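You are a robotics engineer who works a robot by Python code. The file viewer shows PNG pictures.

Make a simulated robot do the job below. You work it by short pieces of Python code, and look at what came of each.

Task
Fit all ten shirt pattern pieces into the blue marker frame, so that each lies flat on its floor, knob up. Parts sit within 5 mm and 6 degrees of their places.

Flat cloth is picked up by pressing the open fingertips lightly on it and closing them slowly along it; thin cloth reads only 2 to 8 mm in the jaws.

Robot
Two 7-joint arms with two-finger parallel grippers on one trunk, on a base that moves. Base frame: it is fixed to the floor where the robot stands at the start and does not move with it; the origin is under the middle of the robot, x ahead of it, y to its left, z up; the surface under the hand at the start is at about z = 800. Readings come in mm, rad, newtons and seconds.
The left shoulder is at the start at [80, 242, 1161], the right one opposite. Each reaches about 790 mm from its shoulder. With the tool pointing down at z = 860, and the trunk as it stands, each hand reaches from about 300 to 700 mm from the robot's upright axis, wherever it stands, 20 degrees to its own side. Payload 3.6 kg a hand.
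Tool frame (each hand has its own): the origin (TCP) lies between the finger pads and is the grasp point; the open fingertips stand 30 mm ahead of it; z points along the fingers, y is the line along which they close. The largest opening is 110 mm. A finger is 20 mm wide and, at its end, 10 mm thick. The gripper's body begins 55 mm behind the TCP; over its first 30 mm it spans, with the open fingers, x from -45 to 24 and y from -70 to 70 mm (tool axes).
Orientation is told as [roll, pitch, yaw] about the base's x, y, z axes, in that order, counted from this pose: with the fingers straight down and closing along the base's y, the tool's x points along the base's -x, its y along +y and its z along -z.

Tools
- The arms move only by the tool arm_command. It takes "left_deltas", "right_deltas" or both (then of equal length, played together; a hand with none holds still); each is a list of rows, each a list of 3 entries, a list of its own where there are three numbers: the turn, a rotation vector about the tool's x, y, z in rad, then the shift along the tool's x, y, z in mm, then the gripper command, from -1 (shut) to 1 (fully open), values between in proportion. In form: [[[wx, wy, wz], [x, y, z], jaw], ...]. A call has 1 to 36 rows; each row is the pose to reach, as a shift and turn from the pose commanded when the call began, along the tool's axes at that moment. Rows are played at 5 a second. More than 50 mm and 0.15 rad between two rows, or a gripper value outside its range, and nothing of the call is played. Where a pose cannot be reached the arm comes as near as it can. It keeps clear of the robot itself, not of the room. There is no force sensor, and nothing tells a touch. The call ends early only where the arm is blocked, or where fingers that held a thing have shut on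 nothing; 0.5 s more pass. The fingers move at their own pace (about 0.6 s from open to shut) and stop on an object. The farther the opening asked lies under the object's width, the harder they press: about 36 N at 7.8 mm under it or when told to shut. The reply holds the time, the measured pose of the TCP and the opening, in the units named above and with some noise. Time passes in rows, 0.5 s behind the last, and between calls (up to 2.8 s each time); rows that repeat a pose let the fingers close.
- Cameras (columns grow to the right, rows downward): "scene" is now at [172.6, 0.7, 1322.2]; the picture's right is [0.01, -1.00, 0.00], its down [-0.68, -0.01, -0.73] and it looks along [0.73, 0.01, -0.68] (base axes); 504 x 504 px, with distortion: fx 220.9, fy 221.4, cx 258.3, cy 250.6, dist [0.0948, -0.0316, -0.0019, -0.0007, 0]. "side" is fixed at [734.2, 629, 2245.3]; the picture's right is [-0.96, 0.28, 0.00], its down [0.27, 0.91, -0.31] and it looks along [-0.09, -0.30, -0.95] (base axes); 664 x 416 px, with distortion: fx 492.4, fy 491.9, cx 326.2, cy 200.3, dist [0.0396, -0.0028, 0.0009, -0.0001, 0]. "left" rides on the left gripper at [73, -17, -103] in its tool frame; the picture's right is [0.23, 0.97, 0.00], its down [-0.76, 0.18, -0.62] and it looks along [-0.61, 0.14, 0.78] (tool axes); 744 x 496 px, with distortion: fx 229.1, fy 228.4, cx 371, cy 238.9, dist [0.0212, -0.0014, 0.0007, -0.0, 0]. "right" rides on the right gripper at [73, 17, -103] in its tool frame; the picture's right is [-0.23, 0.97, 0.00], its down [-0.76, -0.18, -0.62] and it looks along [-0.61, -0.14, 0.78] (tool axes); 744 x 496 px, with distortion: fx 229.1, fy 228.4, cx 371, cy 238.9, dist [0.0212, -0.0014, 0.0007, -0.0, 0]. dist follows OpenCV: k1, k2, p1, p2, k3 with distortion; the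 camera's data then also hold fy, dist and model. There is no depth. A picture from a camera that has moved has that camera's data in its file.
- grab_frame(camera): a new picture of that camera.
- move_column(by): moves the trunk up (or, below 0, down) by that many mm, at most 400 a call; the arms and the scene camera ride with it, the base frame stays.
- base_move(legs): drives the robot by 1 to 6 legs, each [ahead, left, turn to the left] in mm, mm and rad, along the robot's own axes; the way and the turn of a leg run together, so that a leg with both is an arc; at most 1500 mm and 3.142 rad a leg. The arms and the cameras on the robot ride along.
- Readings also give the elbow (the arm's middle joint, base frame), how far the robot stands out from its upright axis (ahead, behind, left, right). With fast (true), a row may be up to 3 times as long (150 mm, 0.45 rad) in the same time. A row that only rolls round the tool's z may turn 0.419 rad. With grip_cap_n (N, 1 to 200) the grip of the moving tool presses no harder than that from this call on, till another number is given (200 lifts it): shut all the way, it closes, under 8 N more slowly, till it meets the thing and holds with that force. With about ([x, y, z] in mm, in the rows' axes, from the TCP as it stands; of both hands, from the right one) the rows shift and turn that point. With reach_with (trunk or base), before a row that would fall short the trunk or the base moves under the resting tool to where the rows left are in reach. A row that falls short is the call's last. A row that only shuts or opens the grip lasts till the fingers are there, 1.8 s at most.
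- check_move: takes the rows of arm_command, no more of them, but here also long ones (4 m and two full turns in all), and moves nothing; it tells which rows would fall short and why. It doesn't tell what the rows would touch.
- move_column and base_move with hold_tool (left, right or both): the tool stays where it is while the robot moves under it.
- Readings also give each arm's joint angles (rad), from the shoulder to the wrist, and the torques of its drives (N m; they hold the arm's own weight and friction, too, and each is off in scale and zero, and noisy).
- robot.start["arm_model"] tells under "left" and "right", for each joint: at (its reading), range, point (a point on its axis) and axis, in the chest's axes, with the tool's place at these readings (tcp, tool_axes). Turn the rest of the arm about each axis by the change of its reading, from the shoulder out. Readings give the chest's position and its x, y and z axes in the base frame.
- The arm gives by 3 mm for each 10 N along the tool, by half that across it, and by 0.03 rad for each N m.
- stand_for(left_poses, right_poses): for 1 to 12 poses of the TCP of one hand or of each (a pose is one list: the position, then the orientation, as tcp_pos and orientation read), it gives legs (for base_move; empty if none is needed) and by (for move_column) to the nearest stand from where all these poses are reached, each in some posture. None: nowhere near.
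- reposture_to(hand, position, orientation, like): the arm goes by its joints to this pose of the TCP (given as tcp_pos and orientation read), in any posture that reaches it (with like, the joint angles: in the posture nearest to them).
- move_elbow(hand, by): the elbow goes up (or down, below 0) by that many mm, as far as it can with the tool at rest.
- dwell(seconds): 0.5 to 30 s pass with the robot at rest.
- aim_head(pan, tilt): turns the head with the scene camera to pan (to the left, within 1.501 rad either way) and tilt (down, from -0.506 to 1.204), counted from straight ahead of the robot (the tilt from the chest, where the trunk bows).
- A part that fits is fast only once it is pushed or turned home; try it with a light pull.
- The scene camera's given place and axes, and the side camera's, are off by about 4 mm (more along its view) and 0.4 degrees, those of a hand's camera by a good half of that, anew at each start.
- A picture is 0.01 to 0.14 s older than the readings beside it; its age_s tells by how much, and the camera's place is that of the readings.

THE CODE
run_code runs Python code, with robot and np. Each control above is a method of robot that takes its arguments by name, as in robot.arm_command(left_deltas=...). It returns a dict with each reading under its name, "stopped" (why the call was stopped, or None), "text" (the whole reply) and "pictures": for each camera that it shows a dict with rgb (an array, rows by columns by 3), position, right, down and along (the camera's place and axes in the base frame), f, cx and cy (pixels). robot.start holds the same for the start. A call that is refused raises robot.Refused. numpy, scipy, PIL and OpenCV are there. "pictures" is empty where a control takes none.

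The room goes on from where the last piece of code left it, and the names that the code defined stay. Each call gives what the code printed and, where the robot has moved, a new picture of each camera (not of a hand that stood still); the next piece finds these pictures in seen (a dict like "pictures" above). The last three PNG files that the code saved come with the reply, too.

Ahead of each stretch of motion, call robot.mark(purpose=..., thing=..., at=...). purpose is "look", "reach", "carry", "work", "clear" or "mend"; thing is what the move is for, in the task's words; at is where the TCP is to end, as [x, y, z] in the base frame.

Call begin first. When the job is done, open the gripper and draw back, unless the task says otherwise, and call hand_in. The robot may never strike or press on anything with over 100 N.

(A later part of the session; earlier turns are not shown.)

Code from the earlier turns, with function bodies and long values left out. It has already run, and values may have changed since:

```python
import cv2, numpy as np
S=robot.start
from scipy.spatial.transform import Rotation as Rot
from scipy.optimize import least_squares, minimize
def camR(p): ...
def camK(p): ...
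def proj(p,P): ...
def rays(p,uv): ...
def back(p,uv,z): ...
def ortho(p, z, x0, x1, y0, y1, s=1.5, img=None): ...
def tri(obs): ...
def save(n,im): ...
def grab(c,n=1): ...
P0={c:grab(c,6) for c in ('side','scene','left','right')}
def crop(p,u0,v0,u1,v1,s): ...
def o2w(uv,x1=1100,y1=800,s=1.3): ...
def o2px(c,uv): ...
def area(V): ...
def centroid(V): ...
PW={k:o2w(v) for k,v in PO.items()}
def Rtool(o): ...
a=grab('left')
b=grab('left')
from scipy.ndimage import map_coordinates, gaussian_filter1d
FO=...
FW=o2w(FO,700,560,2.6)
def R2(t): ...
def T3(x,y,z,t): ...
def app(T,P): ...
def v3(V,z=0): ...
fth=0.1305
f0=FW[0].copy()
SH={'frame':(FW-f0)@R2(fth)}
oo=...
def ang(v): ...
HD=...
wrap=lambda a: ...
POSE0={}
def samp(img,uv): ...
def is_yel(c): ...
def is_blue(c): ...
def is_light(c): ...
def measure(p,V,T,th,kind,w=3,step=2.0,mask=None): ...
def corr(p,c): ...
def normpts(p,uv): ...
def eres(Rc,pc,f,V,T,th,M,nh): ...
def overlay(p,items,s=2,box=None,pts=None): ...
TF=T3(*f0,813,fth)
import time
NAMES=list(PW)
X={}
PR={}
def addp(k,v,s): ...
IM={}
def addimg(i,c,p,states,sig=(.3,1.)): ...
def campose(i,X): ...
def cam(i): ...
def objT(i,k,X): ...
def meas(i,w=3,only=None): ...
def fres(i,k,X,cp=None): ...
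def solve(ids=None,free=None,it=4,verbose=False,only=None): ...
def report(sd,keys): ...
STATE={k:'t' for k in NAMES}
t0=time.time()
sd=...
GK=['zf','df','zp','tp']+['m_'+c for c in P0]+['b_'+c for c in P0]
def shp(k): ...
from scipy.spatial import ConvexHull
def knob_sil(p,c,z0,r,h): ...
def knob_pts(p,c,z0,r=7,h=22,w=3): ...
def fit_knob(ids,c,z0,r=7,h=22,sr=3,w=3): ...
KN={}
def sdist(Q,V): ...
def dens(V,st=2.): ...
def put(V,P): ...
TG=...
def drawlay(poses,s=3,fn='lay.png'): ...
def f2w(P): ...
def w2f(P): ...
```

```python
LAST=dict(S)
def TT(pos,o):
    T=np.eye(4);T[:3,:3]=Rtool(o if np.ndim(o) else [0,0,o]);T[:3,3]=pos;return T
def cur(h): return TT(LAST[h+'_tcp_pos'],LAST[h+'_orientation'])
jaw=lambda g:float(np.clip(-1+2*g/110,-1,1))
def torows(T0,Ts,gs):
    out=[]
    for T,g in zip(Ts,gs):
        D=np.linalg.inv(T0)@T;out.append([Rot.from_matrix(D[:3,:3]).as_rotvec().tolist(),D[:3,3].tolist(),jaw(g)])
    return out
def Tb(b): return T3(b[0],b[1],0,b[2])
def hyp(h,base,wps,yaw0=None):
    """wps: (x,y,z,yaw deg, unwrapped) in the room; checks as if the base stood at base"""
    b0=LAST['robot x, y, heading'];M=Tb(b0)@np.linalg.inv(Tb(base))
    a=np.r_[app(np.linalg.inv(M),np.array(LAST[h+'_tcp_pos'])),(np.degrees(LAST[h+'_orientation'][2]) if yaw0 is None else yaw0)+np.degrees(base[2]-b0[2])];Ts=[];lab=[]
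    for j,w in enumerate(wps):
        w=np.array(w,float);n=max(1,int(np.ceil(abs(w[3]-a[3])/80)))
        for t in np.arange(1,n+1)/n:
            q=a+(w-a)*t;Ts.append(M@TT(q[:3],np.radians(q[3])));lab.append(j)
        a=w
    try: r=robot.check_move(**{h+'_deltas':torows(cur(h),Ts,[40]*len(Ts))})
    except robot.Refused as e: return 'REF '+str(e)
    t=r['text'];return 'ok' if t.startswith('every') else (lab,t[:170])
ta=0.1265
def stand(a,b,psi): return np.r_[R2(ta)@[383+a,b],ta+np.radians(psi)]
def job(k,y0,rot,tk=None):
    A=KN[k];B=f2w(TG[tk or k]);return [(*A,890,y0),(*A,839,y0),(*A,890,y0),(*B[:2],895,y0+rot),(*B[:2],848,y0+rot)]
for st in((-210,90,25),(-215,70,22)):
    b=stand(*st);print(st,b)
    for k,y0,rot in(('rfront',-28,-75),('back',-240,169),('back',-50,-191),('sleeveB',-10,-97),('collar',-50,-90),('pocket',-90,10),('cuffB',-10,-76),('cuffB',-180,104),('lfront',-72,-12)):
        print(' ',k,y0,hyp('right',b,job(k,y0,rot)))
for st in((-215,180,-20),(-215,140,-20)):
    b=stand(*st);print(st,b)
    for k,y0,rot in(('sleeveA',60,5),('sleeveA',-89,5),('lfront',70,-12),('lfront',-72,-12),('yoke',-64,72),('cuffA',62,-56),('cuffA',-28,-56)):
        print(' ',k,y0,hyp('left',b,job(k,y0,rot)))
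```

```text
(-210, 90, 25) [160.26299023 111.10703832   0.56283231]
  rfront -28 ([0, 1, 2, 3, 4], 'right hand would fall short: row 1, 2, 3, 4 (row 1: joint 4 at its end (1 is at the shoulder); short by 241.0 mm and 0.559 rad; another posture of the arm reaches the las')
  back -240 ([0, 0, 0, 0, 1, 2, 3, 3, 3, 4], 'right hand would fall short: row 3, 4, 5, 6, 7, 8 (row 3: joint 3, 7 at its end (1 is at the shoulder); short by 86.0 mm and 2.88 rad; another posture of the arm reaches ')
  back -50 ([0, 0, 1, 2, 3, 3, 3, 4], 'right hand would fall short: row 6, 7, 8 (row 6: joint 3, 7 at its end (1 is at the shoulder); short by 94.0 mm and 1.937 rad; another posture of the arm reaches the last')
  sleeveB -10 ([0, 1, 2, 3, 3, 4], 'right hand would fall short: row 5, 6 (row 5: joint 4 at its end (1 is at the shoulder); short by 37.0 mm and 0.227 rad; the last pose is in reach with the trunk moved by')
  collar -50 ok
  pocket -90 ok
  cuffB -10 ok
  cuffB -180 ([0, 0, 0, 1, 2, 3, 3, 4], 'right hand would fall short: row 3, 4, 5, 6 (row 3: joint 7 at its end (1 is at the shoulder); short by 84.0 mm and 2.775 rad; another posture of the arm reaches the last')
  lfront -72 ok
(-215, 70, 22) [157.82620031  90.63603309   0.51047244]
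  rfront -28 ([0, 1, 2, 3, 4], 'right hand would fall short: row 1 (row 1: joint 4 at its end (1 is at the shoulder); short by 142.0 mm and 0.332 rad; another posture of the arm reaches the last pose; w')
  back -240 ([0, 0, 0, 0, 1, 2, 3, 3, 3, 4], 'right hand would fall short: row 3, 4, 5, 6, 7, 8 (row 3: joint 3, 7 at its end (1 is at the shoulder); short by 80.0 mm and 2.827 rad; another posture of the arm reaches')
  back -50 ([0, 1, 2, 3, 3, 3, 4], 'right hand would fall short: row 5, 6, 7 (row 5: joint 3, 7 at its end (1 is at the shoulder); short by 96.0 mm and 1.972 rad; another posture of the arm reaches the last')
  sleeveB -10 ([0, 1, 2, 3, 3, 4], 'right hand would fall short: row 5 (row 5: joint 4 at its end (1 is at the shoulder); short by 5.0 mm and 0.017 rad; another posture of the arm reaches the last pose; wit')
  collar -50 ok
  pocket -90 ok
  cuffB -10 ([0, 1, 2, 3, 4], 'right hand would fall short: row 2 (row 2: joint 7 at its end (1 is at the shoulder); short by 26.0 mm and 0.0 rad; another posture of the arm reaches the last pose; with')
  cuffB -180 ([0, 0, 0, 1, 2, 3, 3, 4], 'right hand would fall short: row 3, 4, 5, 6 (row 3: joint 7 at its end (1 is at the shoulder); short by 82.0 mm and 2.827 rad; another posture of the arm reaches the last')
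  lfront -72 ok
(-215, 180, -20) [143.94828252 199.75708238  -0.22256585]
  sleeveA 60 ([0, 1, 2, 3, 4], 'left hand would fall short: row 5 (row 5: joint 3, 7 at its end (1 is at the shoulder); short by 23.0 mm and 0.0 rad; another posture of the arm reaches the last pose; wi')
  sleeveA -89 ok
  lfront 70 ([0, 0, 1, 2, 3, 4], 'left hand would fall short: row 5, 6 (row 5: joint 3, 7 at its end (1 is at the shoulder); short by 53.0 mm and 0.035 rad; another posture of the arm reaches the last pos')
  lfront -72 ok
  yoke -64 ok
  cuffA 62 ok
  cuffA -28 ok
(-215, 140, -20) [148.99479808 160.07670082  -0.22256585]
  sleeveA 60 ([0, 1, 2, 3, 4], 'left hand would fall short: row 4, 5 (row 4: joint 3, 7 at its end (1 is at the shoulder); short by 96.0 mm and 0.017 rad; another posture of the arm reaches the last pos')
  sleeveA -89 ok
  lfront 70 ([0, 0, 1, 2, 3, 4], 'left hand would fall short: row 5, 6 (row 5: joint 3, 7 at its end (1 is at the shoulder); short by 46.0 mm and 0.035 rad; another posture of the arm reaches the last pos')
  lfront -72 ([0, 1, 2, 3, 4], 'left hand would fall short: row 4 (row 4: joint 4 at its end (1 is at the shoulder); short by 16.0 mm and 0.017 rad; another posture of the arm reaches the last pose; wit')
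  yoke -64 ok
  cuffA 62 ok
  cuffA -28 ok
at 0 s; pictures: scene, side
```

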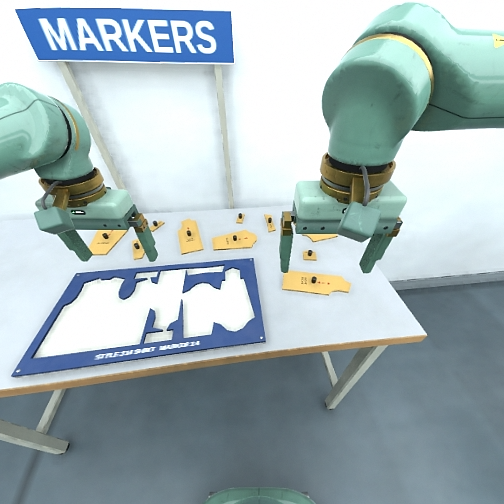

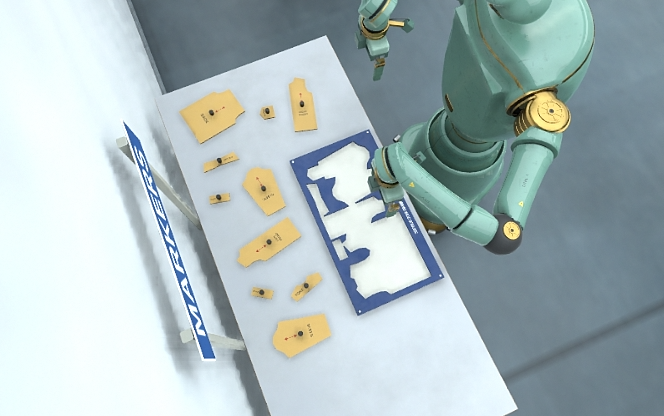

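```python
def torows(T0,Ts,gs):
    out=[];prev=np.zeros(3)
    for T,g in zip(Ts,gs):
        D=np.linalg.inv(T0)@T;w=Rot.from_matrix(D[:3,:3]).as_rotvec();a=np.linalg.norm(w)
        if a>1e-6: w=min([w,w-w/a*2*np.pi],key=lambda v:np.linalg.norm(v-prev))
        prev=w;out.append([w.tolist(),D[:3,3].tolist(),jaw(g)])
    return out
AM=S['arm_model']
def fk(h,q):
    m=AM[h];T=np.eye(4);pts=[]
    for j in range(7):
        p=np.array(m['point'][j]);ax=np.array(m['axis'][j]);pts.append(app(T,p))
        R=Rot.from_rotvec(ax/np.linalg.norm(ax)*(q[j]-m['at'][j])).as_matrix();A=np.eye(4);A[:3,:3]=R;A[:3,3]=p-R@p;T=T@A
    E=np.eye(4);E[:3,:3]=np.array(m['tool_axes']).T;E[:3,3]=m['tcp'];return T@E,np.array(pts)
def chestT(r):
    C=np.eye(4);C[:3,:3]=np.array(r['chest axes']).T;C[:3,3]=r['chest position'];return C
def ik(h,base,T,q0,ez=None,dz=0):
    C=Tb(base)@np.linalg.inv(Tb(LAST['robot x, y, heading']))@chestT(LAST);C[2,3]+=dz
    def f(q):
        F,p=fk(h,q);F=C@F
        return np.r_[F[:3,3]-T[:3,3],200*Rot.from_matrix(F[:3,:3].T@T[:3,:3]).as_rotvec(),(q-q0)*.3,0 if ez is None else .05*(app(C,p[3])[2]-ez)]
    s=least_squares(f,q0);return s.x,np.linalg.norm(s.fun[:6]),app(C,fk(h,s.x)[1])
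b=stand(-215,90,22)
for k in('back','rfront','sleeveB','sleeveA','collar','pocket','cuffB','lfront'):
    for nm,P in(('pick',KN[k]),('place',f2w(TG[k])[:2])):
        q,e,pts=ik('right',b,TT([*P,850],np.radians(-40)),np.array(AM['right']['at']),1140)
        print(k,nm,q.round(2),round(e,1),pts[3].round(),'yaw range',np.round([-40-np.degrees(3-q[6]),-40+np.degrees(q[6]+3)]))
for st in((-215,90,22),):
    b=stand(*st);print(st,b)
    for k,y0,rot in(('back',-240,169),('back',-170,169),('back',-120,169),('cuffB',-180,104),('sleeveB',-100,-97)):
        print(' ',k,y0,hyp('right',b,job(k,y0,rot)))
```

```text
back pick [ 1.68  1.15 -2.01  0.86 -1.65  1.4  -2.68] 0.0 [ 606. -228. 1140.] yaw range [-366.  -22.]
back place [ 1.7  -0.24 -1.95  1.25 -1.89  1.43 -0.87] 0.0 [ 552.  169. 1140.] yaw range [-262.   82.]
rfront pick [ 1.81  1.94 -2.11  2.32 -2.36  1.49 -1.91] 0.0 [ 411. -367. 1140.] yaw range [-321.   22.]
rfront place [ 1.7   0.39 -1.93  1.93 -2.16  1.46 -0.78] 0.0 [ 647.    2. 1140.] yaw range [-257.   87.]
sleeveB pick [ 1.68  0.87 -1.88  1.5  -2.    1.44 -1.71] 0.0 [ 642. -147. 1140.] yaw range [-310.   34.]
sleeveB place [ 1.71  0.94 -2.1   2.49 -2.48  1.5  -0.74] 0.0 [ 634. -171. 1140.] yaw range [-254.   89.]
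sleeveA pick [ 1.53 -0.32 -1.62  0.19 -2.    1.21 -1.72] 112.8 [ 524.  185. 1101.] yaw range [-311.   33.]
sleeveA place [ 1.71  0.6  -2.02  2.31 -2.35  1.49 -0.59] 0.0 [ 654.  -65. 1140.] yaw range [-246.   98.]
collar pick [ 1.7   0.88 -1.99  0.94 -1.72  1.41 -2.32] 0.0 [ 640. -152. 1140.] yaw range [-345.   -1.]
collar place [ 1.69  0.73 -1.92  1.95 -2.17  1.46 -1.1 ] 0.0 [ 651. -104. 1140.] yaw range [-275.   69.]
pocket pick [ 2.07  1.67 -2.27  1.9  -2.15  1.46 -2.09] 0.0 [ 490. -337. 1140.] yaw range [-331.   12.]
pocket place [ 1.68  1.01 -1.95  2.18 -2.28  1.48 -1.14] 0.0 [ 626. -190. 1140.] yaw range [-277.   67.]
cuffB pick [ 1.66  0.3  -2.87  0.26 -0.68  1.46 -2.59] 1.5 [ 642.    8. 1108.] yaw range [-360.  -17.]
cuffB place [ 1.71  0.18 -1.99  2.17 -2.27  1.48 -0.32] 0.0 [ 628.   62. 1140.] yaw range [-230.  113.]
lfront pick [ 1.72  0.25 -2.09  0.81 -1.6   1.4  -1.84] 0.0 [ 636.   42. 1140.] yaw range [-317.   27.]
lfront place [ 1.7   0.11 -1.92  1.77 -2.1   1.46 -0.68] 0.0 [ 618.   82. 1140.] yaw range [-251.   93.]
(-215, 90, 22) [155.30294253 110.47622387   0.51047244]
  back -240 ok
  back -170 ok
  back -120 ok
  cuffB -180 ([0, 0, 0, 1, 2, 3, 3, 4], 'right hand would fall short: row 4 (row 4: the arm is stretched; short by 17.0 mm and 0.0 rad; another posture of the arm reaches the last pose; with reach_with the robot')
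  sleeveB -100 ([0, 0, 1, 2, 3, 3, 4], 'right hand would fall short: row 6 (row 6: joint 4 at its end (1 is at the shoulder); short by 16.0 mm and 0.087 rad; another posture of the arm reaches the last pose; wi')
at 0 s; pictures: scene, side
```

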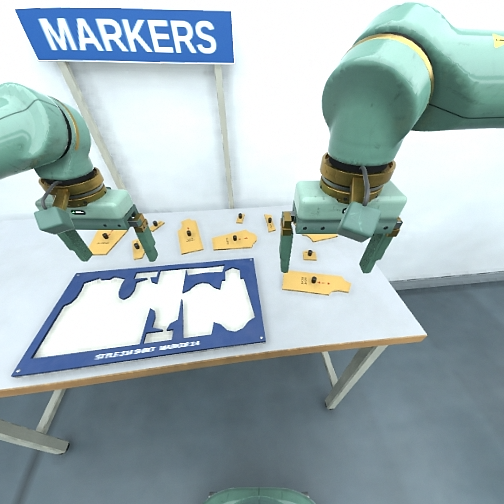

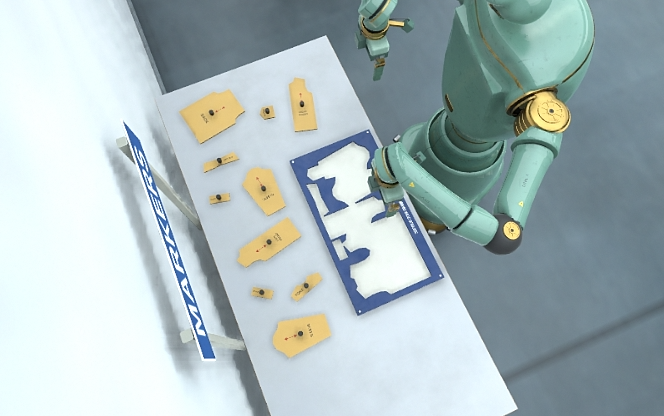

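```python
bL=stand(-207,175,-21);print(bL)
res=[hyp('right',bL,job('rfront',-40,-75)),hyp('right',bL,job('pocket',-110,10)),
 hyp('left',bL,job('yoke',-40,72)),hyp('left',bL,job('cuffA',-10,-56)),hyp('left',bL,job('lfront',-72,-12)),hyp('left',bL,job('sleeveA',-80,-174,'sleeveB')),hyp('left',bL,job('sleeveA',75,-174,'sleeveB'))]
for r_ in res: print(r_)
for k in('rfront','pocket'):
    for nm,P in(('pick',KN[k]),('place',f2w(TG[k])[:2])):
        q,e,pts=ik('right',bL,TT([*P,850],np.radians(-40)),np.array(AM['right']['at']),1140)
        print(k,nm,q.round(2),round(e,1),pts[3].round(),'yaw range',np.round([-40-np.degrees(3-q[6]),-40+np.degrees(q[6]+3)]))
def upd(r):
    LAST.update({k:v for k,v in r.items() if k!='pictures'})
    if r['stopped']: print('STOPPED',r['stopped'])
    return r
def leg_to(b):
    b0=np.array(LAST['robot x, y, heading']);d=R2(-b0[2])@(b[:2]-b0[:2]);t=b[2]-b0[2]
    v=R2(-t/2)@d*(t/2)/np.sin(t/2);return [float(v[0]),float(v[1]),float(t)]
print(leg_to(bL))
if all(r_=='ok' for r_ in res[:5]) and 'ok' in res[5:]:
    robot.mark(purpose='reach',thing='right front pattern piece',at=[588,-161,839])
    r=upd(robot.base_move(legs=[leg_to(bL)]));print(r['text'])
```

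```text
[152.51517327 195.8063378   -0.24001914]
ok
ok
ok
ok
([0, 1, 2, 3, 4], 'left hand would fall short: row 4 (row 4: joint 4 at its end (1 is at the shoulder); short by 11.0 mm and 0.0 rad; another posture of the arm reaches the last pose; with ')
([0, 1, 2, 3, 3, 3, 4], 'left hand would fall short: row 6, 7 (row 6: the arm would meet the other arm; short by 66.0 mm and 0.367 rad; the last pose is in reach with the trunk moved by 50.0 mm; ')
([0, 0, 1, 2, 3, 3, 3, 4], 'left hand would fall short: row 7, 8 (row 7: the arm would meet the other arm; short by 63.0 mm and 0.367 rad; the last pose is in reach with the trunk moved by 50.0 mm; ')
rfront pick [ 1.69  0.77 -1.89  1.67 -2.06  1.45 -2.19] 0.0 [ 359. -306. 1140.] yaw range [-337.    7.]
rfront place [ 1.7  -0.29 -1.94  1.41 -1.96  1.44 -1.4 ] 0.0 [ 480.  -14. 1140.] yaw range [-292.   52.]
pocket pick [ 1.71  0.4  -2.    0.98 -1.74  1.41 -2.54] 0.0 [ 436. -222. 1140.] yaw range [-358.  -14.]
pocket place [ 1.7   0.15 -1.92  1.51 -2.    1.44 -1.73] 0.0 [ 469. -150. 1140.] yaw range [-311.   33.]
[125.37582540012382, 214.72374065584546, -0.24301914291880922]
at 0 s; pictures: scene, side
```

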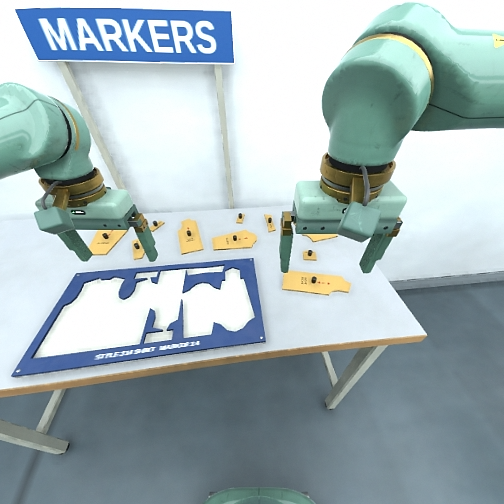

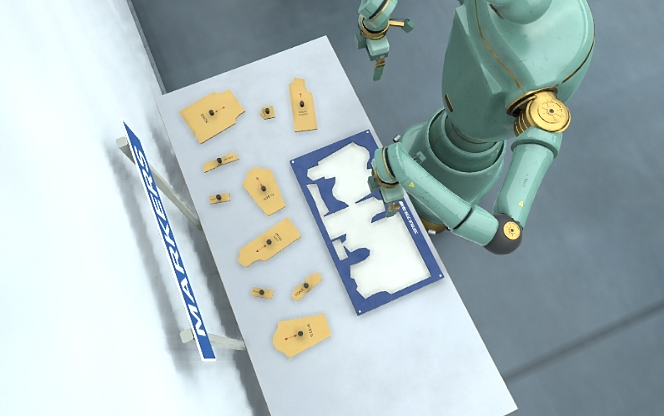

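```python
bL=stand(-209,178,-21)
robot.mark(purpose='reach',thing='right front pattern piece',at=[588,-161,839])
r=upd(robot.base_move(legs=[leg_to(bL)]));print(bL,r['text'])
```

```text
[150.15266553 198.53004064  -0.24001914] time: 2.3
left_tcp_pos: [674.0, 349.7, 1046.0]
left_orientation: [0.0, 0.001, -0.24]
left_finger_gap: 109.8
left_joint angles: [1.773, 0.942, -1.374, 1.868, 2.45, -2.225, 1.73]
left_joint torques: [12.24, -0.14, 6.7, -0.27, 0.01, -0.12, -0.01]
left_elbow: [536.6, 595.8, 1172.7]
right_tcp_pos: [513.6, 15.9, 1101.9]
right_orientation: [0.0, 0.0, -0.241]
right_finger_gap: 110.0
right_joint angles: [2.222, 0.538, -1.677, 1.993, -1.728, 1.864, -2.307]
right_joint torques: [11.92, 0.07, 6.1, -2.5, -0.05, -0.04, 0.0]
right_elbow: [379.2, -241.6, 1288.8]
trunk travel left (down, up): [-278.0, 485.0]
robot x, y, heading: [145.0, 201.7, -0.24]
stands out: [531.0, 321.0, 547.0, 438.0]
chest position: [205.8, 189.0, 1164.6]
chest axes: [[0.9573, -0.2351, -0.1684], [0.2386, 0.9711, 0.0004], [0.1634, -0.0405, 0.9857]]
head pan, tilt: [0.007, 0.75]
at 2 s; pictures: scene, right, left, side
```

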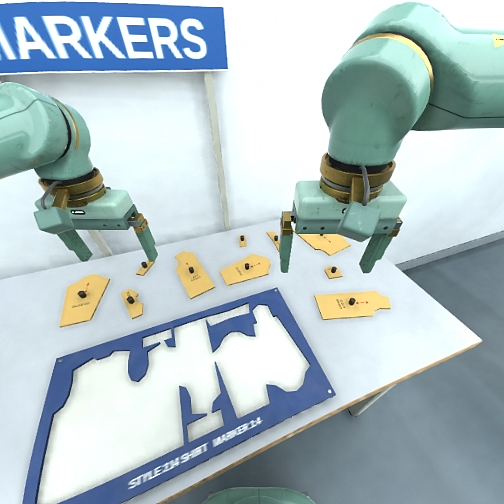

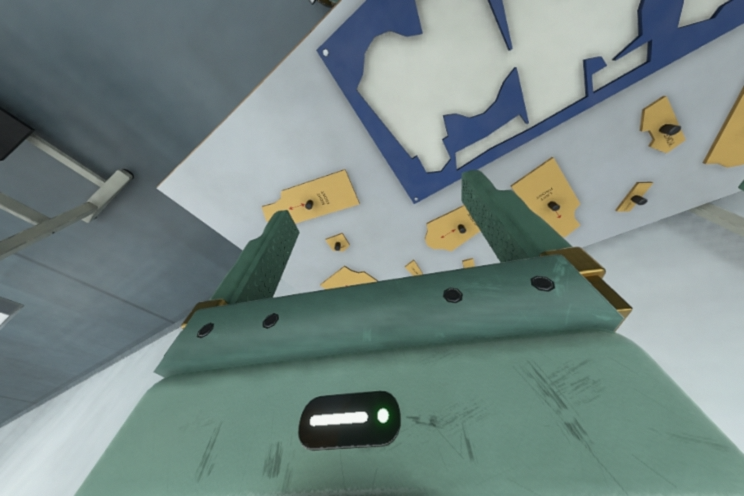

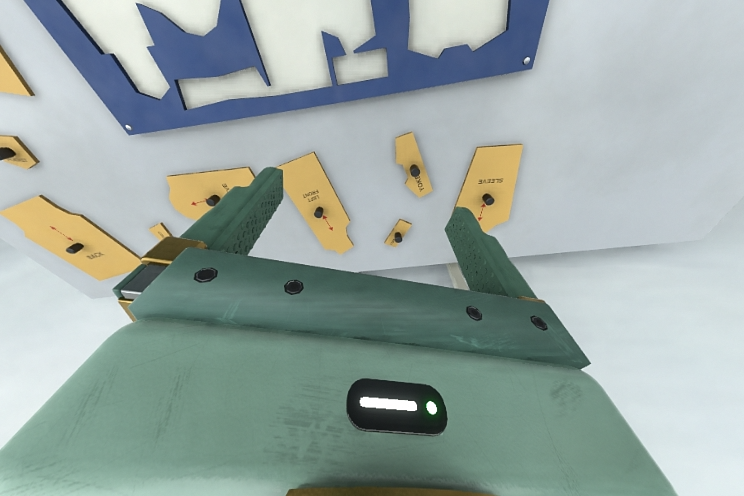

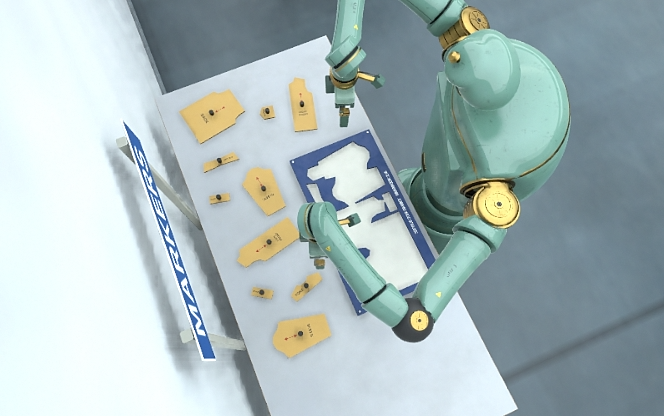

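```python
NI=[0]
def snap(c,n=3,w=(3,2),states=None,sig=(.3,1.)):
    p=grab(c,n);p.pop('r');NI[0]+=1;i=c+str(NI[0]);addimg(i,c,p,STATE if states is None else states,sig if c!='side' else (.01,.01))
    if c in('left','right'): IM[i]['T']=cur(c)
    for ww in w:
        meas(i,ww)
        if IM[i]['M']: solve([i],lambda q:q=='i_'+i,3)
    return i
def stats(i): print(i,X['i_'+i].round(2),{k:(len(IM[i]['M'][k][0]),round(float(np.median(np.abs(fres(i,k,X)))),2)) for k in IM[i]['M']})
for c in('left','right','scene'): stats(snap(c))
for w in(2,2):
    for i in IM: meas(i,w)
    sd=solve()
report(sd,GK)
for i in IM: stats(i)
for i in IM:
    if 'T' in IM[i]:
        T=IM[i]['T'];print(i,(IM[i]['p']['position']-T[:3,3])@T[:3,:3],(IM[i]['R']@T[:3,:3]).round(4))
```

```text
left1 [-0.27  0.24 -0.4  -0.    0.42 -2.13] {'frame': (401, 0.1), 'outer': (212, 0.07), 'sleeveA': (65, 0.09), 'cuffA': (19, 0.15), 'yoke': (46, 0.1), 'lfront': (76, 0.06), 'sleeveB': (44, 0.14), 'collar': (12, 0.11), 'back': (94, 0.06), 'pocket': (23, 0.04), 'rfront': (24, 0.07)}
right2 [ 0.38  0.38  0.49 -0.67 -1.26  0.37] {'frame': (372, 0.07), 'outer': (197, 0.05), 'sleeveA': (31, 0.07), 'cuffA': (26, 0.08), 'yoke': (42, 0.13), 'lfront': (45, 0.12), 'sleeveB': (37, 0.08), 'cuffB': (6, 0.08), 'collar': (11, 0.17), 'back': (20, 0.17), 'pocket': (14, 0.1), 'rfront': (67, 0.07)}
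scene3 [-0.04 -0.06  0.66  0.15  1.12 -0.16] {'frame': (524, 0.07), 'outer': (243, 0.06), 'sleeveA': (67, 0.04), 'cuffA': (13, 0.11), 'yoke': (31, 0.08), 'lfront': (57, 0.08), 'sleeveB': (55, 0.09), 'cuffB': (6, 0.06), 'collar': (10, 0.08), 'back': (28, 0.05), 'pocket': (13, 0.06), 'rfront': (80, 0.07)}
zf [815.016] +- [1.23]
df [5.596] +- [0.15]
zp [806.166] +- [1.25]
tp [6.018] +- [0.72]
m_side [ 0.213 -0.579  2.546 -0.338 -0.657 -1.212] +- [2.24 2.18 1.63 1.43 1.47 0.89]
m_scene [-2.633 -0.162 -4.308 -3.284  6.494  1.171] +- [0.65 1.01 0.98 1.12 1.09 0.94]
m_left [ 0.791 -0.137 -1.077 -0.288 -5.073  2.361] +- [0.41 0.8  1.   1.01 0.92 0.93]
m_right [-3.009 -1.446 -0.327  0.17  -0.808 -0.878] +- [0.48 0.83 1.03 1.06 0.95 0.93]
b_side [-0.012  0.    -0.033  0.   ] +- [0.04 0.15 0.05 0.15]
b_scene [-0.017  0.     0.013  0.   ] +- [0.03 0.15 0.05 0.15]
b_left [-0.014 -0.032  0.011 -0.059] +- [0.06 0.09 0.08 0.1 ]
b_right [-0.096  0.02   0.01  -0.104] +- [0.05 0.09 0.07 0.1 ]
side0 [ 0. -0.  0. -0. -0. -0.] {'frame': (257, 0.06), 'outer': (91, 0.04), 'sleeveA': (64, 0.07), 'cuffA': (19, 0.04), 'yoke': (31, 0.06), 'lfront': (73, 0.05), 'sleeveB': (56, 0.03), 'cuffB': (16, 0.03), 'collar': (33, 0.03), 'back': (77, 0.03), 'pocket': (15, 0.07), 'rfront': (60, 0.05)}
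scene0 [-0.02  0.03 -0.24 -0.1  -0.32  0.13] {'frame': (350, 0.06), 'outer': (185, 0.05), 'sleeveA': (30, 0.08), 'cuffA': (11, 0.17), 'yoke': (11, 0.09), 'lfront': (38, 0.07), 'sleeveB': (45, 0.04), 'cuffB': (7, 0.06), 'collar': (11, 0.09), 'back': (15, 0.06), 'pocket': (12, 0.09), 'rfront': (67, 0.05)}
left0 [ 0.16 -0.14  0.23 -0.05 -0.73  1.26] {'frame': (524, 0.06), 'outer': (316, 0.06), 'sleeveA': (7, 0.03), 'yoke': (22, 0.07), 'lfront': (22, 0.06), 'sleeveB': (16, 0.11), 'back': (60, 0.05), 'pocket': (26, 0.06), 'rfront': (100, 0.04)}
right0 [-0.28 -0.24 -0.22  0.22  0.59 -0.37] {'frame': (393, 0.06), 'outer': (77, 0.05), 'sleeveA': (58, 0.06), 'cuffA': (13, 0.08), 'yoke': (27, 0.09), 'lfront': (6, 0.09), 'sleeveB': (15, 0.1), 'pocket': (12, 0.09), 'rfront': (70, 0.06)}
left1 [-0.14  0.14 -0.25  0.01  0.17 -1.  ] {'frame': (410, 0.06), 'outer': (212, 0.06), 'sleeveA': (64, 0.07), 'cuffA': (19, 0.12), 'yoke': (47, 0.06), 'lfront': (76, 0.04), 'sleeveB': (43, 0.09), 'collar': (12, 0.03), 'back': (94, 0.04), 'pocket': (23, 0.05), 'rfront': (24, 0.06)}
right2 [ 0.17  0.19  0.22 -0.2  -0.68  0.27] {'frame': (375, 0.05), 'outer': (197, 0.05), 'sleeveA': (31, 0.03), 'cuffA': (26, 0.06), 'yoke': (42, 0.04), 'lfront': (44, 0.06), 'sleeveB': (36, 0.05), 'cuffB': (6, 0.07), 'collar': (11, 0.09), 'back': (20, 0.16), 'pocket': (14, 0.07), 'rfront': (66, 0.06)}
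scene3 [-0.   -0.03  0.23 -0.03  0.58 -0.08] {'frame': (527, 0.05), 'outer': (243, 0.06), 'sleeveA': (67, 0.04), 'cuffA': (13, 0.07), 'yoke': (32, 0.06), 'lfront': (57, 0.04), 'sleeveB': (55, 0.06), 'cuffB': (6, 0.06), 'collar': (10, 0.1), 'back': (27, 0.04), 'pocket': (13, 0.06), 'rfront': (80, 0.06)}
left1 [  73.17240217  -18.19040916 -101.92687857] [[ 0.2253  0.9743  0.001 ]
 [-0.7618  0.1768 -0.6232]
 [-0.6074  0.1396  0.7821]]
right2 [  74.00321104   17.02952598 -102.5       ] [[-0.2264  0.974  -0.0001]
 [-0.7622 -0.1772 -0.6226]
 [-0.6064 -0.1408  0.7826]]
at 2 s; pictures: none, as the robot has not moved
```

```python
YAW={h:LAST[h+'_orientation'][2] for h in('left','right')};GAP={'left':110,'right':110}
def yawnow(h):
    YAW[h]+=wrap(LAST[h+'_orientation'][2]-YAW[h]);return YAW[h]
def ease(t,a=.5):
    t=np.clip(t,0,1);v=1/(1-a)
    f=lambda t:v*(t/2-a/(2*np.pi)*np.sin(np.pi*t/a))
    return np.where(t<a,f(t),np.where(t>1-a,1-f(1-t),v*(t-a/2)))
def plan(h,p1,y1,zc,g1=None,lead=.4,tail=.5,via=None):
    p0=np.array(LAST[h+'_tcp_pos']);y0=yawnow(h);p1=np.array(p1,float);g0=GAP[h];g1=g0 if g1 is None else g1
    c=(p0[:2]+p1[:2])/2 if via is None else np.array(via,float)
    D=2*max(np.linalg.norm(c-p0[:2]),np.linalg.norm(c-p1[:2]));base=max(D/205,abs(y1-y0)/.71,.6);Th=base+.6
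    up=zc-p0[2];dn=zc-p1[2];Tu=max(abs(up)/120,.4)+.4;Td=max(abs(dn)/120,.5)+.5
    t0=lead if abs(up)>3 else 0;Tt=max(t0+Th+(tail if dn>3 else 0),Td+(Tu if abs(up)>3 else 0));n=int(np.ceil(Tt/.2));t=np.arange(1,n+1)*Tt/n
    s=ease((t-t0)/Th,.6/Th)[:,None];xy=(1-s)**2*p0[:2]+2*s*(1-s)*c+s**2*p1[:2]
    z=p0[2]+up*ease(t/Tu,.4/Tu)-dn*ease((t-(Tt-Td))/Td,.5/Td)
    return [TT([*xy[j],z[j]],y0+(y1-y0)*s[j,0]) for j in range(n)],list(g0+(g1-g0)*s[:,0])
def play(h,Ts,gs,T0=None,check=True,**kw):
    rows=torows(cur(h) if T0 is None else T0,Ts,gs)
    if check:
        t=robot.check_move(**{h+'_deltas':rows})['text']
        if not t.startswith('every'): raise RuntimeError(t)
    r=upd(robot.arm_command(**{h+'_deltas':rows},**kw));YAW[h]-=rows[-1][0][2];GAP[h]=gs[-1]
    print(h,len(rows),'rows ->',r[h+'_tcp_pos'],r[h+'_orientation'],'gap',r[h+'_finger_gap'],'aim',Ts[-1][:3,3].round(1),'q',r[h+'_joint angles'],'elbow',r[h+'_elbow'])
    ex=[k for k in r if k not in S]
    if ex: print({k:r[k] for k in ex})
    return r
def refit_knob(k,ids=None):
    ids=ids or [i for i in IM if IM[i]['states'].get(k)==STATE[k]]
    x,n,e=fit_knob(ids,KN[k],X['zp'][0],6,18,.5);KN[k]=x[:2];print('knob',k,x.round(2),n,round(e,2))
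refit_knob('rfront')
robot.mark(purpose='reach',thing='right front pattern piece',at=[*map(float,KN['rfront']),839])
Ts,gs=plan('right',[*KN['rfront'],878],np.radians(-25),LAST['right_tcp_pos'][2],46)
r=play('right',Ts,gs)
```

```text
knob rfront [ 588.31 -160.2     6.19   17.5 ] 7 0.18
right 12 rows -> [588.4, -160.4, 878.9] [-0.005, 0.002, -0.434] gap 46.5 aim [ 588.3 -160.2  878. ] q [1.796, 0.775, -1.948, 1.679, -1.991, 1.466, -2.475] elbow [356.5, -299.6, 1164.9]
{"right joints allow a turn about the tool's z of": [5.934, -0.524]}
at 5 s; pictures: scene, right, side
```

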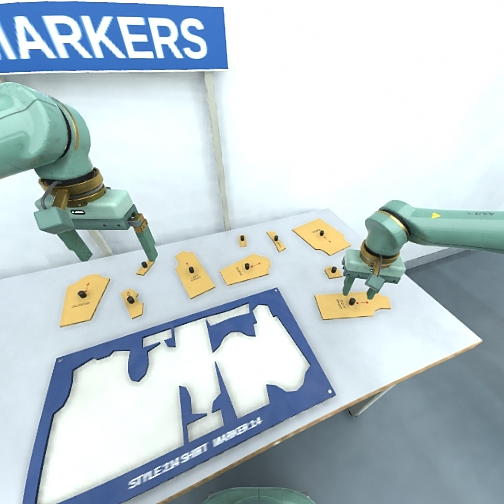

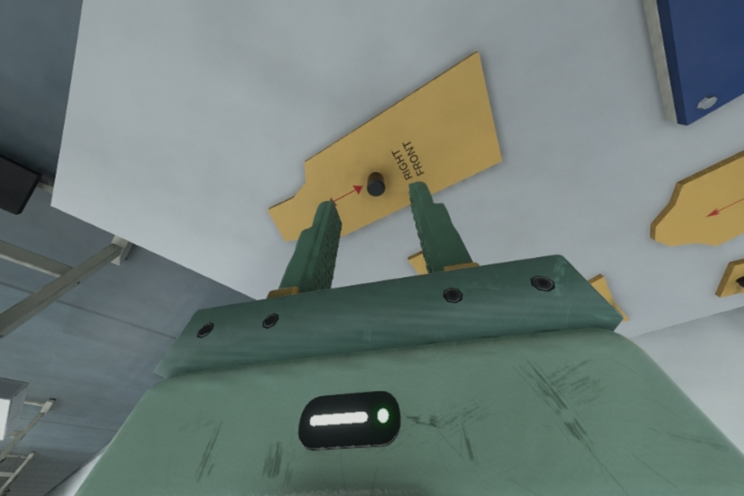

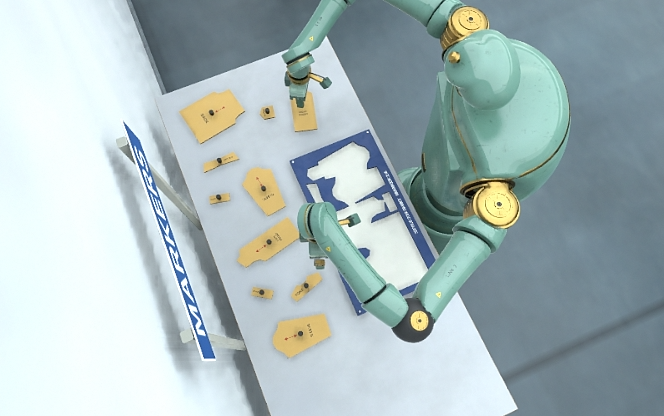

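```python
def is_yel(c): return (c[...,0]-c[...,2]>40)&(c[...,0]>105)&(c[...,0]>c[...,1])
def is_light(c): return (c.min(-1)>80)&(np.abs(c[...,0]-c[...,2])<42)&(c[...,1]-c[...,0]<16)
def show(i,fn='v.png',s=2.5,box=(60,0,700,300),extra=[],pts=True):
    I=IM[i];it=[(shp(k),objT(i,k,X)[0],(255,0,255) if k=='frame' else (0,255,255)) for k in I['M'] if k!='outer']
    save(fn,overlay(cam(i),it+extra,s,box,np.vstack([m[0] for m in I['M'].values()]) if pts else None))
i=snap('right');stats(i)
sd=solve();meas(i,2);sd=solve();stats(i);report(sd,GK[:8])
refit_knob('rfront');show(i,box=(200,0,744,300),s=3)
print(shp('rfront').round(2).tolist())
T=IM[i]['T'];print((IM[i]['p']['position']-T[:3,3])@T[:3,:3])
g=LAST['right_finger_gap']/2
fi=[(np.array([[-10,s*g],[10,s*g],[10,s*(g+10)],[-10,s*(g+10)]]),T@T3(0,0,z,0),(255,0,0)) for s in(1,-1) for z in(30,0)]
save('w.png',overlay(cam(i),fi,7,(270,150,490,300)))
```

```text
right4 [ 0.08  0.55 -0.17 -0.51 -1.13  1.46] {'outer': (20, 0.04), 'sleeveB': (65, 0.1), 'cuffB': (18, 0.15), 'collar': (21, 0.14), 'pocket': (10, 0.18), 'rfront': (188, 0.08)}
right4 [-0.03  0.26 -0.07 -0.3  -0.46  0.88] {'outer': (20, 0.05), 'sleeveB': (64, 0.06), 'cuffB': (18, 0.04), 'collar': (22, 0.05), 'pocket': (10, 0.07), 'rfront': (190, 0.04)}
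zf [814.85] +- [1.22]
df [5.578] +- [0.14]
zp [805.962] +- [1.23]
tp [6.037] +- [0.7]
m_side [ 0.102 -0.452  2.815 -0.307 -0.558 -1.152] +- [2.22 2.17 1.56 1.43 1.45 0.83]
m_scene [-2.691 -0.195 -4.177 -3.577  6.554  1.228] +- [0.6  1.01 0.96 1.1  1.04 0.92]
m_left [ 0.841 -0.13  -0.91   0.026 -5.171  2.494] +- [0.4  0.8  0.99 0.98 0.89 0.9 ]
m_right [-3.012 -1.172 -0.204  0.631 -1.093 -0.477] +- [0.4  0.81 1.   0.97 0.84 0.85]
knob rfront [ 588.25 -160.21    6.24   17.43] 8 0.21
[[-91.51, 37.13], [-92.37, -36.59], [38.74, -38.1], [47.43, -25.77], [66.08, -19.45], [94.63, -21.62], [106.68, 12.08], [91.2, 18.2], [84.48, 35.13]]
[  74.11812389   17.47966323 -101.24062961]
at 5 s; pictures: v.png, w.png
```

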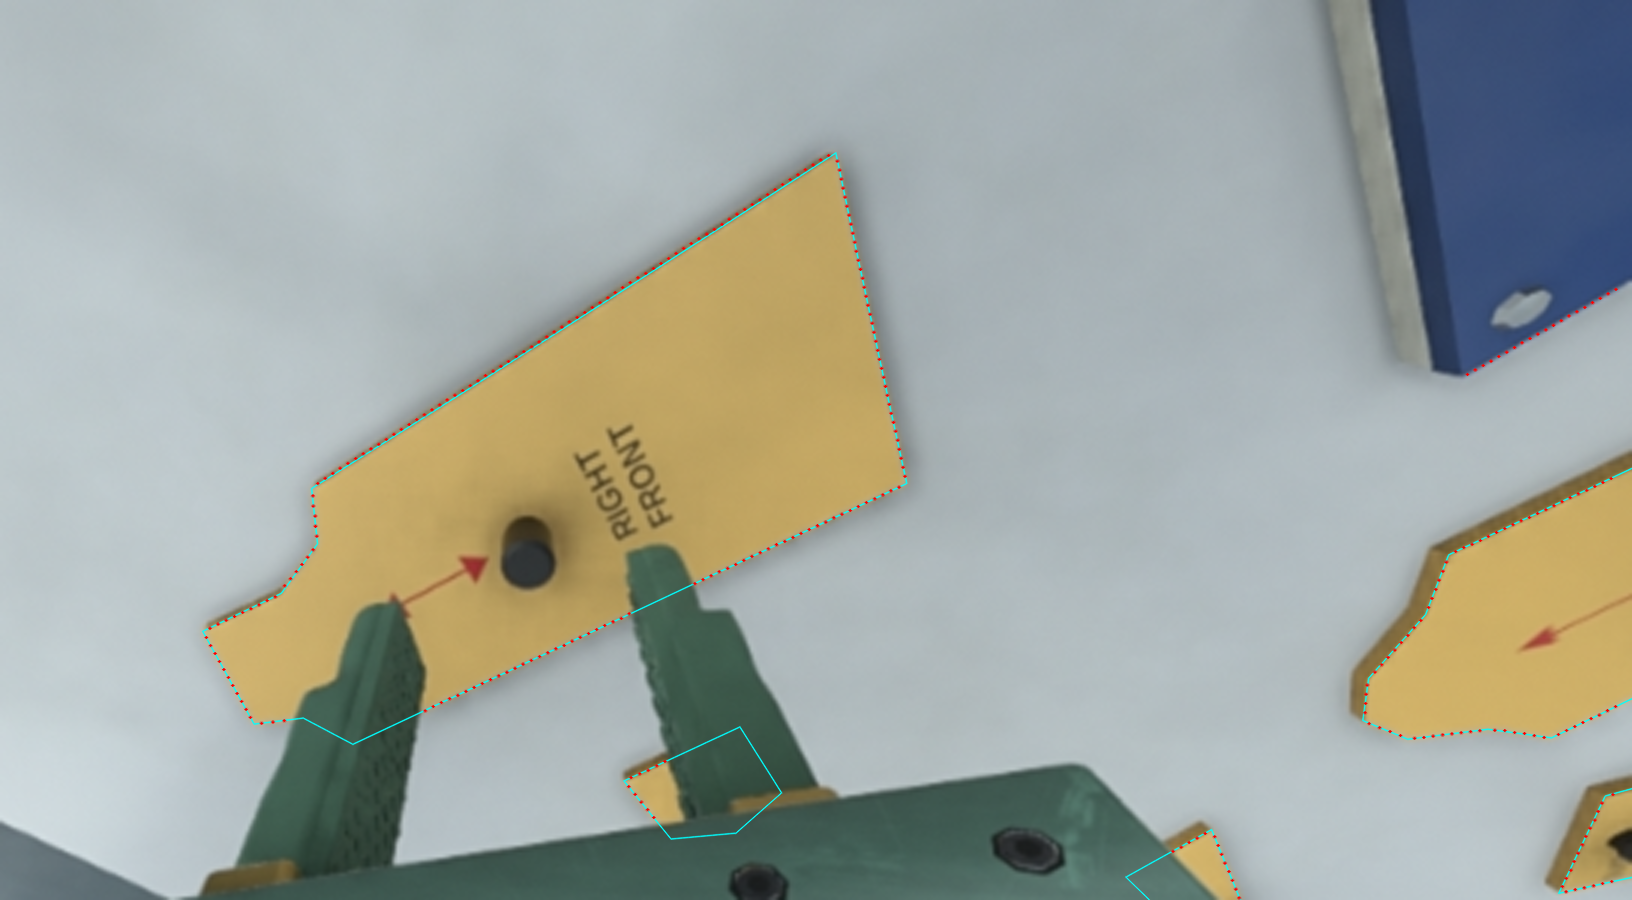

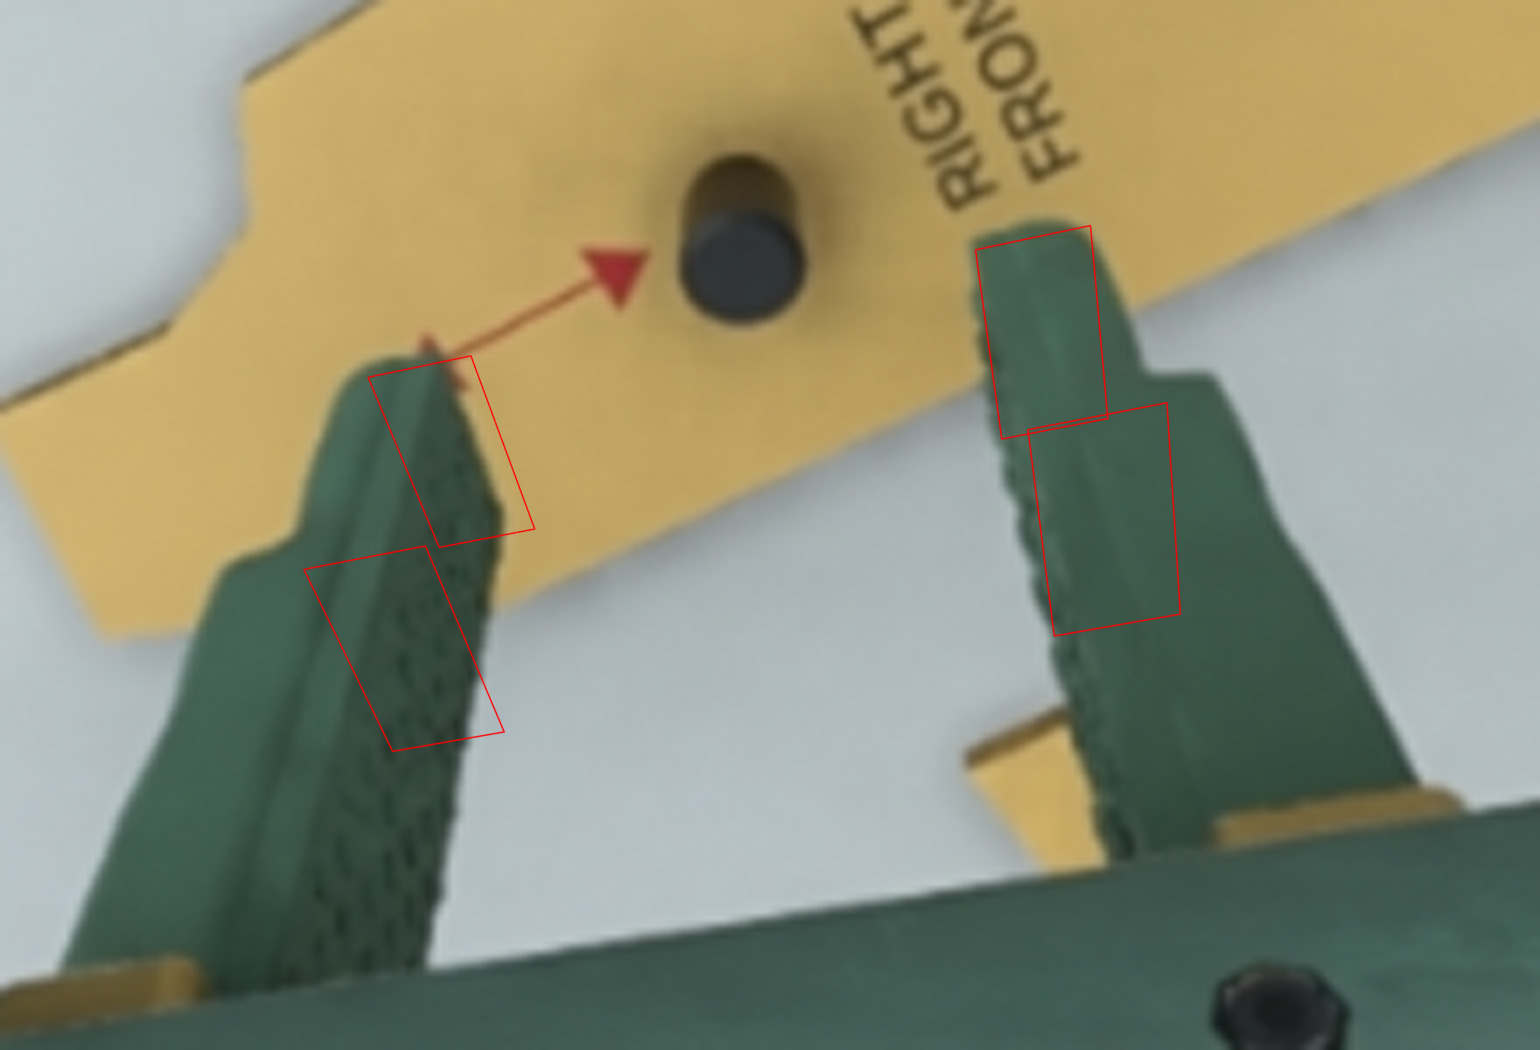

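```python
def camT(R,p):
    T=np.eye(4);T[:3,:3]=R.T;T[:3,3]=p;return T
for h in('left','right'): IM[h+'0']['T']=TT(S[h+'_tcp_pos'],S[h+'_orientation'])
def mount(h):
    L=[np.linalg.inv(I['T'])@camT(*campose(i,X)) for i,I in IM.items() if I['cam']==h]
    T=np.eye(4);T[:3,:3]=Rot.from_matrix([a[:3,:3] for a in L]).mean().as_matrix();T[:3,3]=np.mean([a[:3,3] for a in L],0);return T
def toolT(i): return camT(*campose(i,X))@np.linalg.inv(mount(IM[i]['cam']))
def ori(T): return Rot.from_matrix(T[:3,:3]@np.diag([-1.,1,-1])).as_euler('xyz')
def interp(A,B,s,sz=None):
    T=np.eye(4);T[:3,:3]=A[:3,:3]@Rot.from_rotvec(Rot.from_matrix(A[:3,:3].T@B[:3,:3]).as_rotvec()*s).as_matrix();T[:3,3]=A[:3,3]+(B[:3,3]-A[:3,3])*[s,s,s if sz is None else sz];return T
def grasp(h,k,i,dz=33.):
    A=toolT(i);B=TT([*KN[k],X['zp'][0]+dz],ori(A)[2]);print('from',A[:3,3].round(2),ori(A).round(4))
    Ts=[interp(A,B,min(1,s*2),s) for s in(.12,.45,.8,.96,1,1)]
    return play(h,Ts,[GAP[h],40,34,30,28,0],A)
r=grasp('right','rfront',i)
```

```text
from [ 588.11 -160.57  878.49] [-0.0047  0.0013 -0.4344]
right 6 rows -> [587.3, -159.8, 838.6] [0.004, -0.005, -0.436] gap 12.5 aim [ 588.3 -160.2  839. ] q [1.707, 0.756, -1.951, 1.635, -2.016, 1.379, -2.443] elbow [356.6, -299.1, 1143.3]
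{"right joints allow a turn about the tool's z of": [5.934, -0.524]}
at 7 s; pictures: scene, right, side
```

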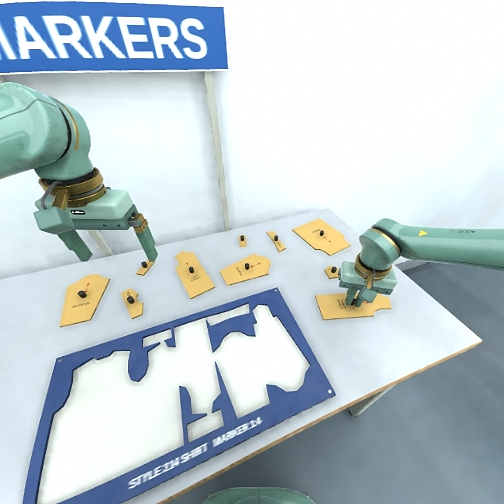

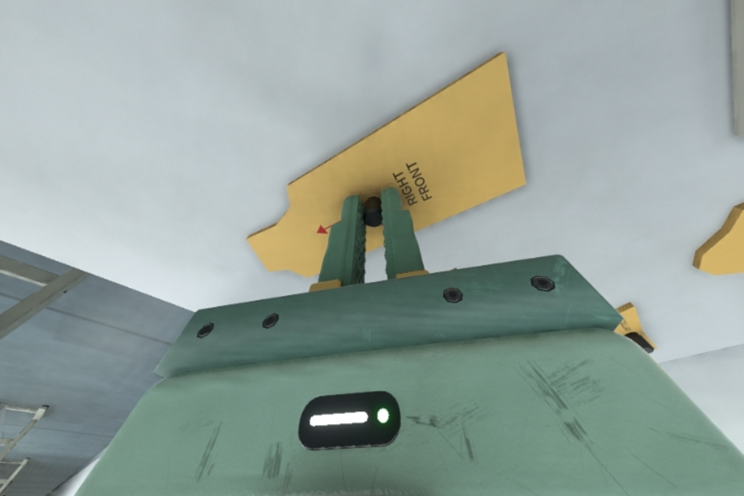

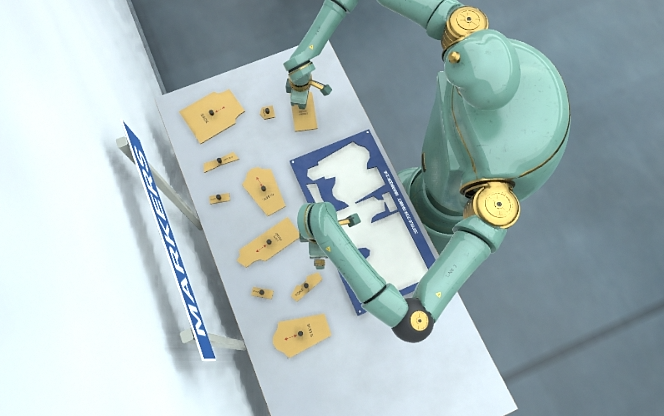

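```python
def T2P(T): return np.r_[T[:3,3],Rot.from_matrix(T[:3,:3]).as_euler('xyz')]
HELD={}
def snap_held(h,k,first=False,n=4,sg=None):
    p=grab(h,n);p.pop('r');NI[0]+=1;i=h+str(NI[0]);STATE[k]='h'+str(NI[0]);addimg(i,h,p,STATE,(.3,1.));IM[i]['T']=cur(h);key='P_'+k+'_'+STATE[k]
    if first: P=X['P_'+k+'_t'];addp(key,[P[0],P[1],X['zp'][0]+.1,0,0,P[2]],[2,2,.2,.004,.004,.05])
    else: addp(key,T2P(camT(*campose(i,X))@HELD[h]),sg or [1.5,1.5,.3,.006,.006,.03])
    for w in(6,3,2):
        meas(i,w);solve([i],lambda q:q in('i_'+i,key),3)
    Hn=np.linalg.inv(camT(*campose(i,X)))@objT(i,k,X)[0];HELD[h]=Hn
    stats(i);print('piece in tool',T2P(np.diag([-1.,1,-1,1])@mount(h)@Hn).round(4),'world',X[key].round(4))
    return i
def fit_target(k,tk=None,verbose=True):
    Q=dens(shp(k),1.5);x=np.r_[TG[k],.8]
    for it in range(3):
        d=sdist(put(Q,x),shp('frame'));m=d<x[3]+(1.5 if it==0 else .7)
        x=least_squares(lambda x:sdist(put(Q[m],x),shp('frame'))-x[3],x,loss='cauchy',f_scale=.25).x
    TG[k]=x[:3]
    if verbose: print('target',k,x.round(4),'min gap',sdist(put(Q,x),shp('frame')).min().round(2))
def goal(k,zb):
    P=f2w(TG[k]);return T3(P[0],P[1],zb+X['tp'][0],P[2])
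def carry(h,k,i,rot,thing,zc=893,via=None,above=4):
    A=toolT(i);G=goal(k,X['zf'][0]+above)@np.linalg.inv(objT(i,k,X)[0])@A
    y=yawnow(h)+np.radians(rot);y+=wrap(ori(G)[2]-y)
    robot.mark(purpose='carry',thing=thing,at=[float(G[0,3]),float(G[1,3]),float(G[2,3]-above-5.6)])
    Ts,gs=plan(h,G[:3,3],y,zc,0,via=via,tail=.6)
    return play(h,Ts,gs,A)
i=snap_held('right','rfront',True)
sd=solve(it=2);HELD['right']=np.linalg.inv(camT(*campose(i,X)))@objT(i,'rfront',X)[0]
fit_target('rfront');print(shp('rfront').round(2).tolist())
r=carry('right','rfront',i,-75,'right front pattern piece')
i=snap_held('right','rfront');show(i)
```

```text
right5 [ 0.05 -0.08  0.25 -0.35  0.25 -0.39] {'sleeveB': (32, 0.09), 'collar': (19, 0.14), 'rfront': (222, 0.06)}
piece in tool [ -0.2338  -3.6943 -33.0857  -0.0038  -0.0023  -1.2665] world [ 585.4193 -163.2709  806.1279   -0.0001   -0.       -1.7022]
target rfront [ 132.321  -254.5226   -3.1354    0.6338] min gap 0.37
[[-91.51, 37.13], [-92.39, -36.64], [38.78, -38.07], [47.39, -25.64], [66.49, -19.54], [94.67, -21.68], [106.67, 12.04], [91.18, 18.3], [83.43, 35.09]]
STOPPED stopped in row 7 (right hand): the held thing left the tool; the commanded pose is now the measured one
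right 19 rows -> [576.6, -49.9, 890.6] [0.003, 0.004, -0.78] gap 0.0 aim [542.2 250.9 858. ] q [1.763, 0.595, -1.859, 1.803, -2.066, 1.543, -1.843] elbow [395.7, -260.9, 1155.5]
{"right joints allow a turn about the tool's z of": [5.236, -1.222], 'stopped in row 7 (right hand)': 'the held thing left the tool; the commanded pose is now the measured one'}
right6 [ 0.63  0.81  0.71 -0.65  0.1  -0.96] {'frame': (134, 0.09), 'outer': (183, 0.05), 'sleeveB': (135, 0.05), 'cuffB': (25, 0.16), 'collar': (16, 0.11), 'rfront': (14, 0.47)}
piece in tool [ -1.1042  -3.3089 -33.1871  -0.0039  -0.0022  -1.2319] world [574.3824 -52.9341 857.5754  -0.0062  -0.0002  -2.0136]
at 9 s; pictures: scene, right, side, v.png
```

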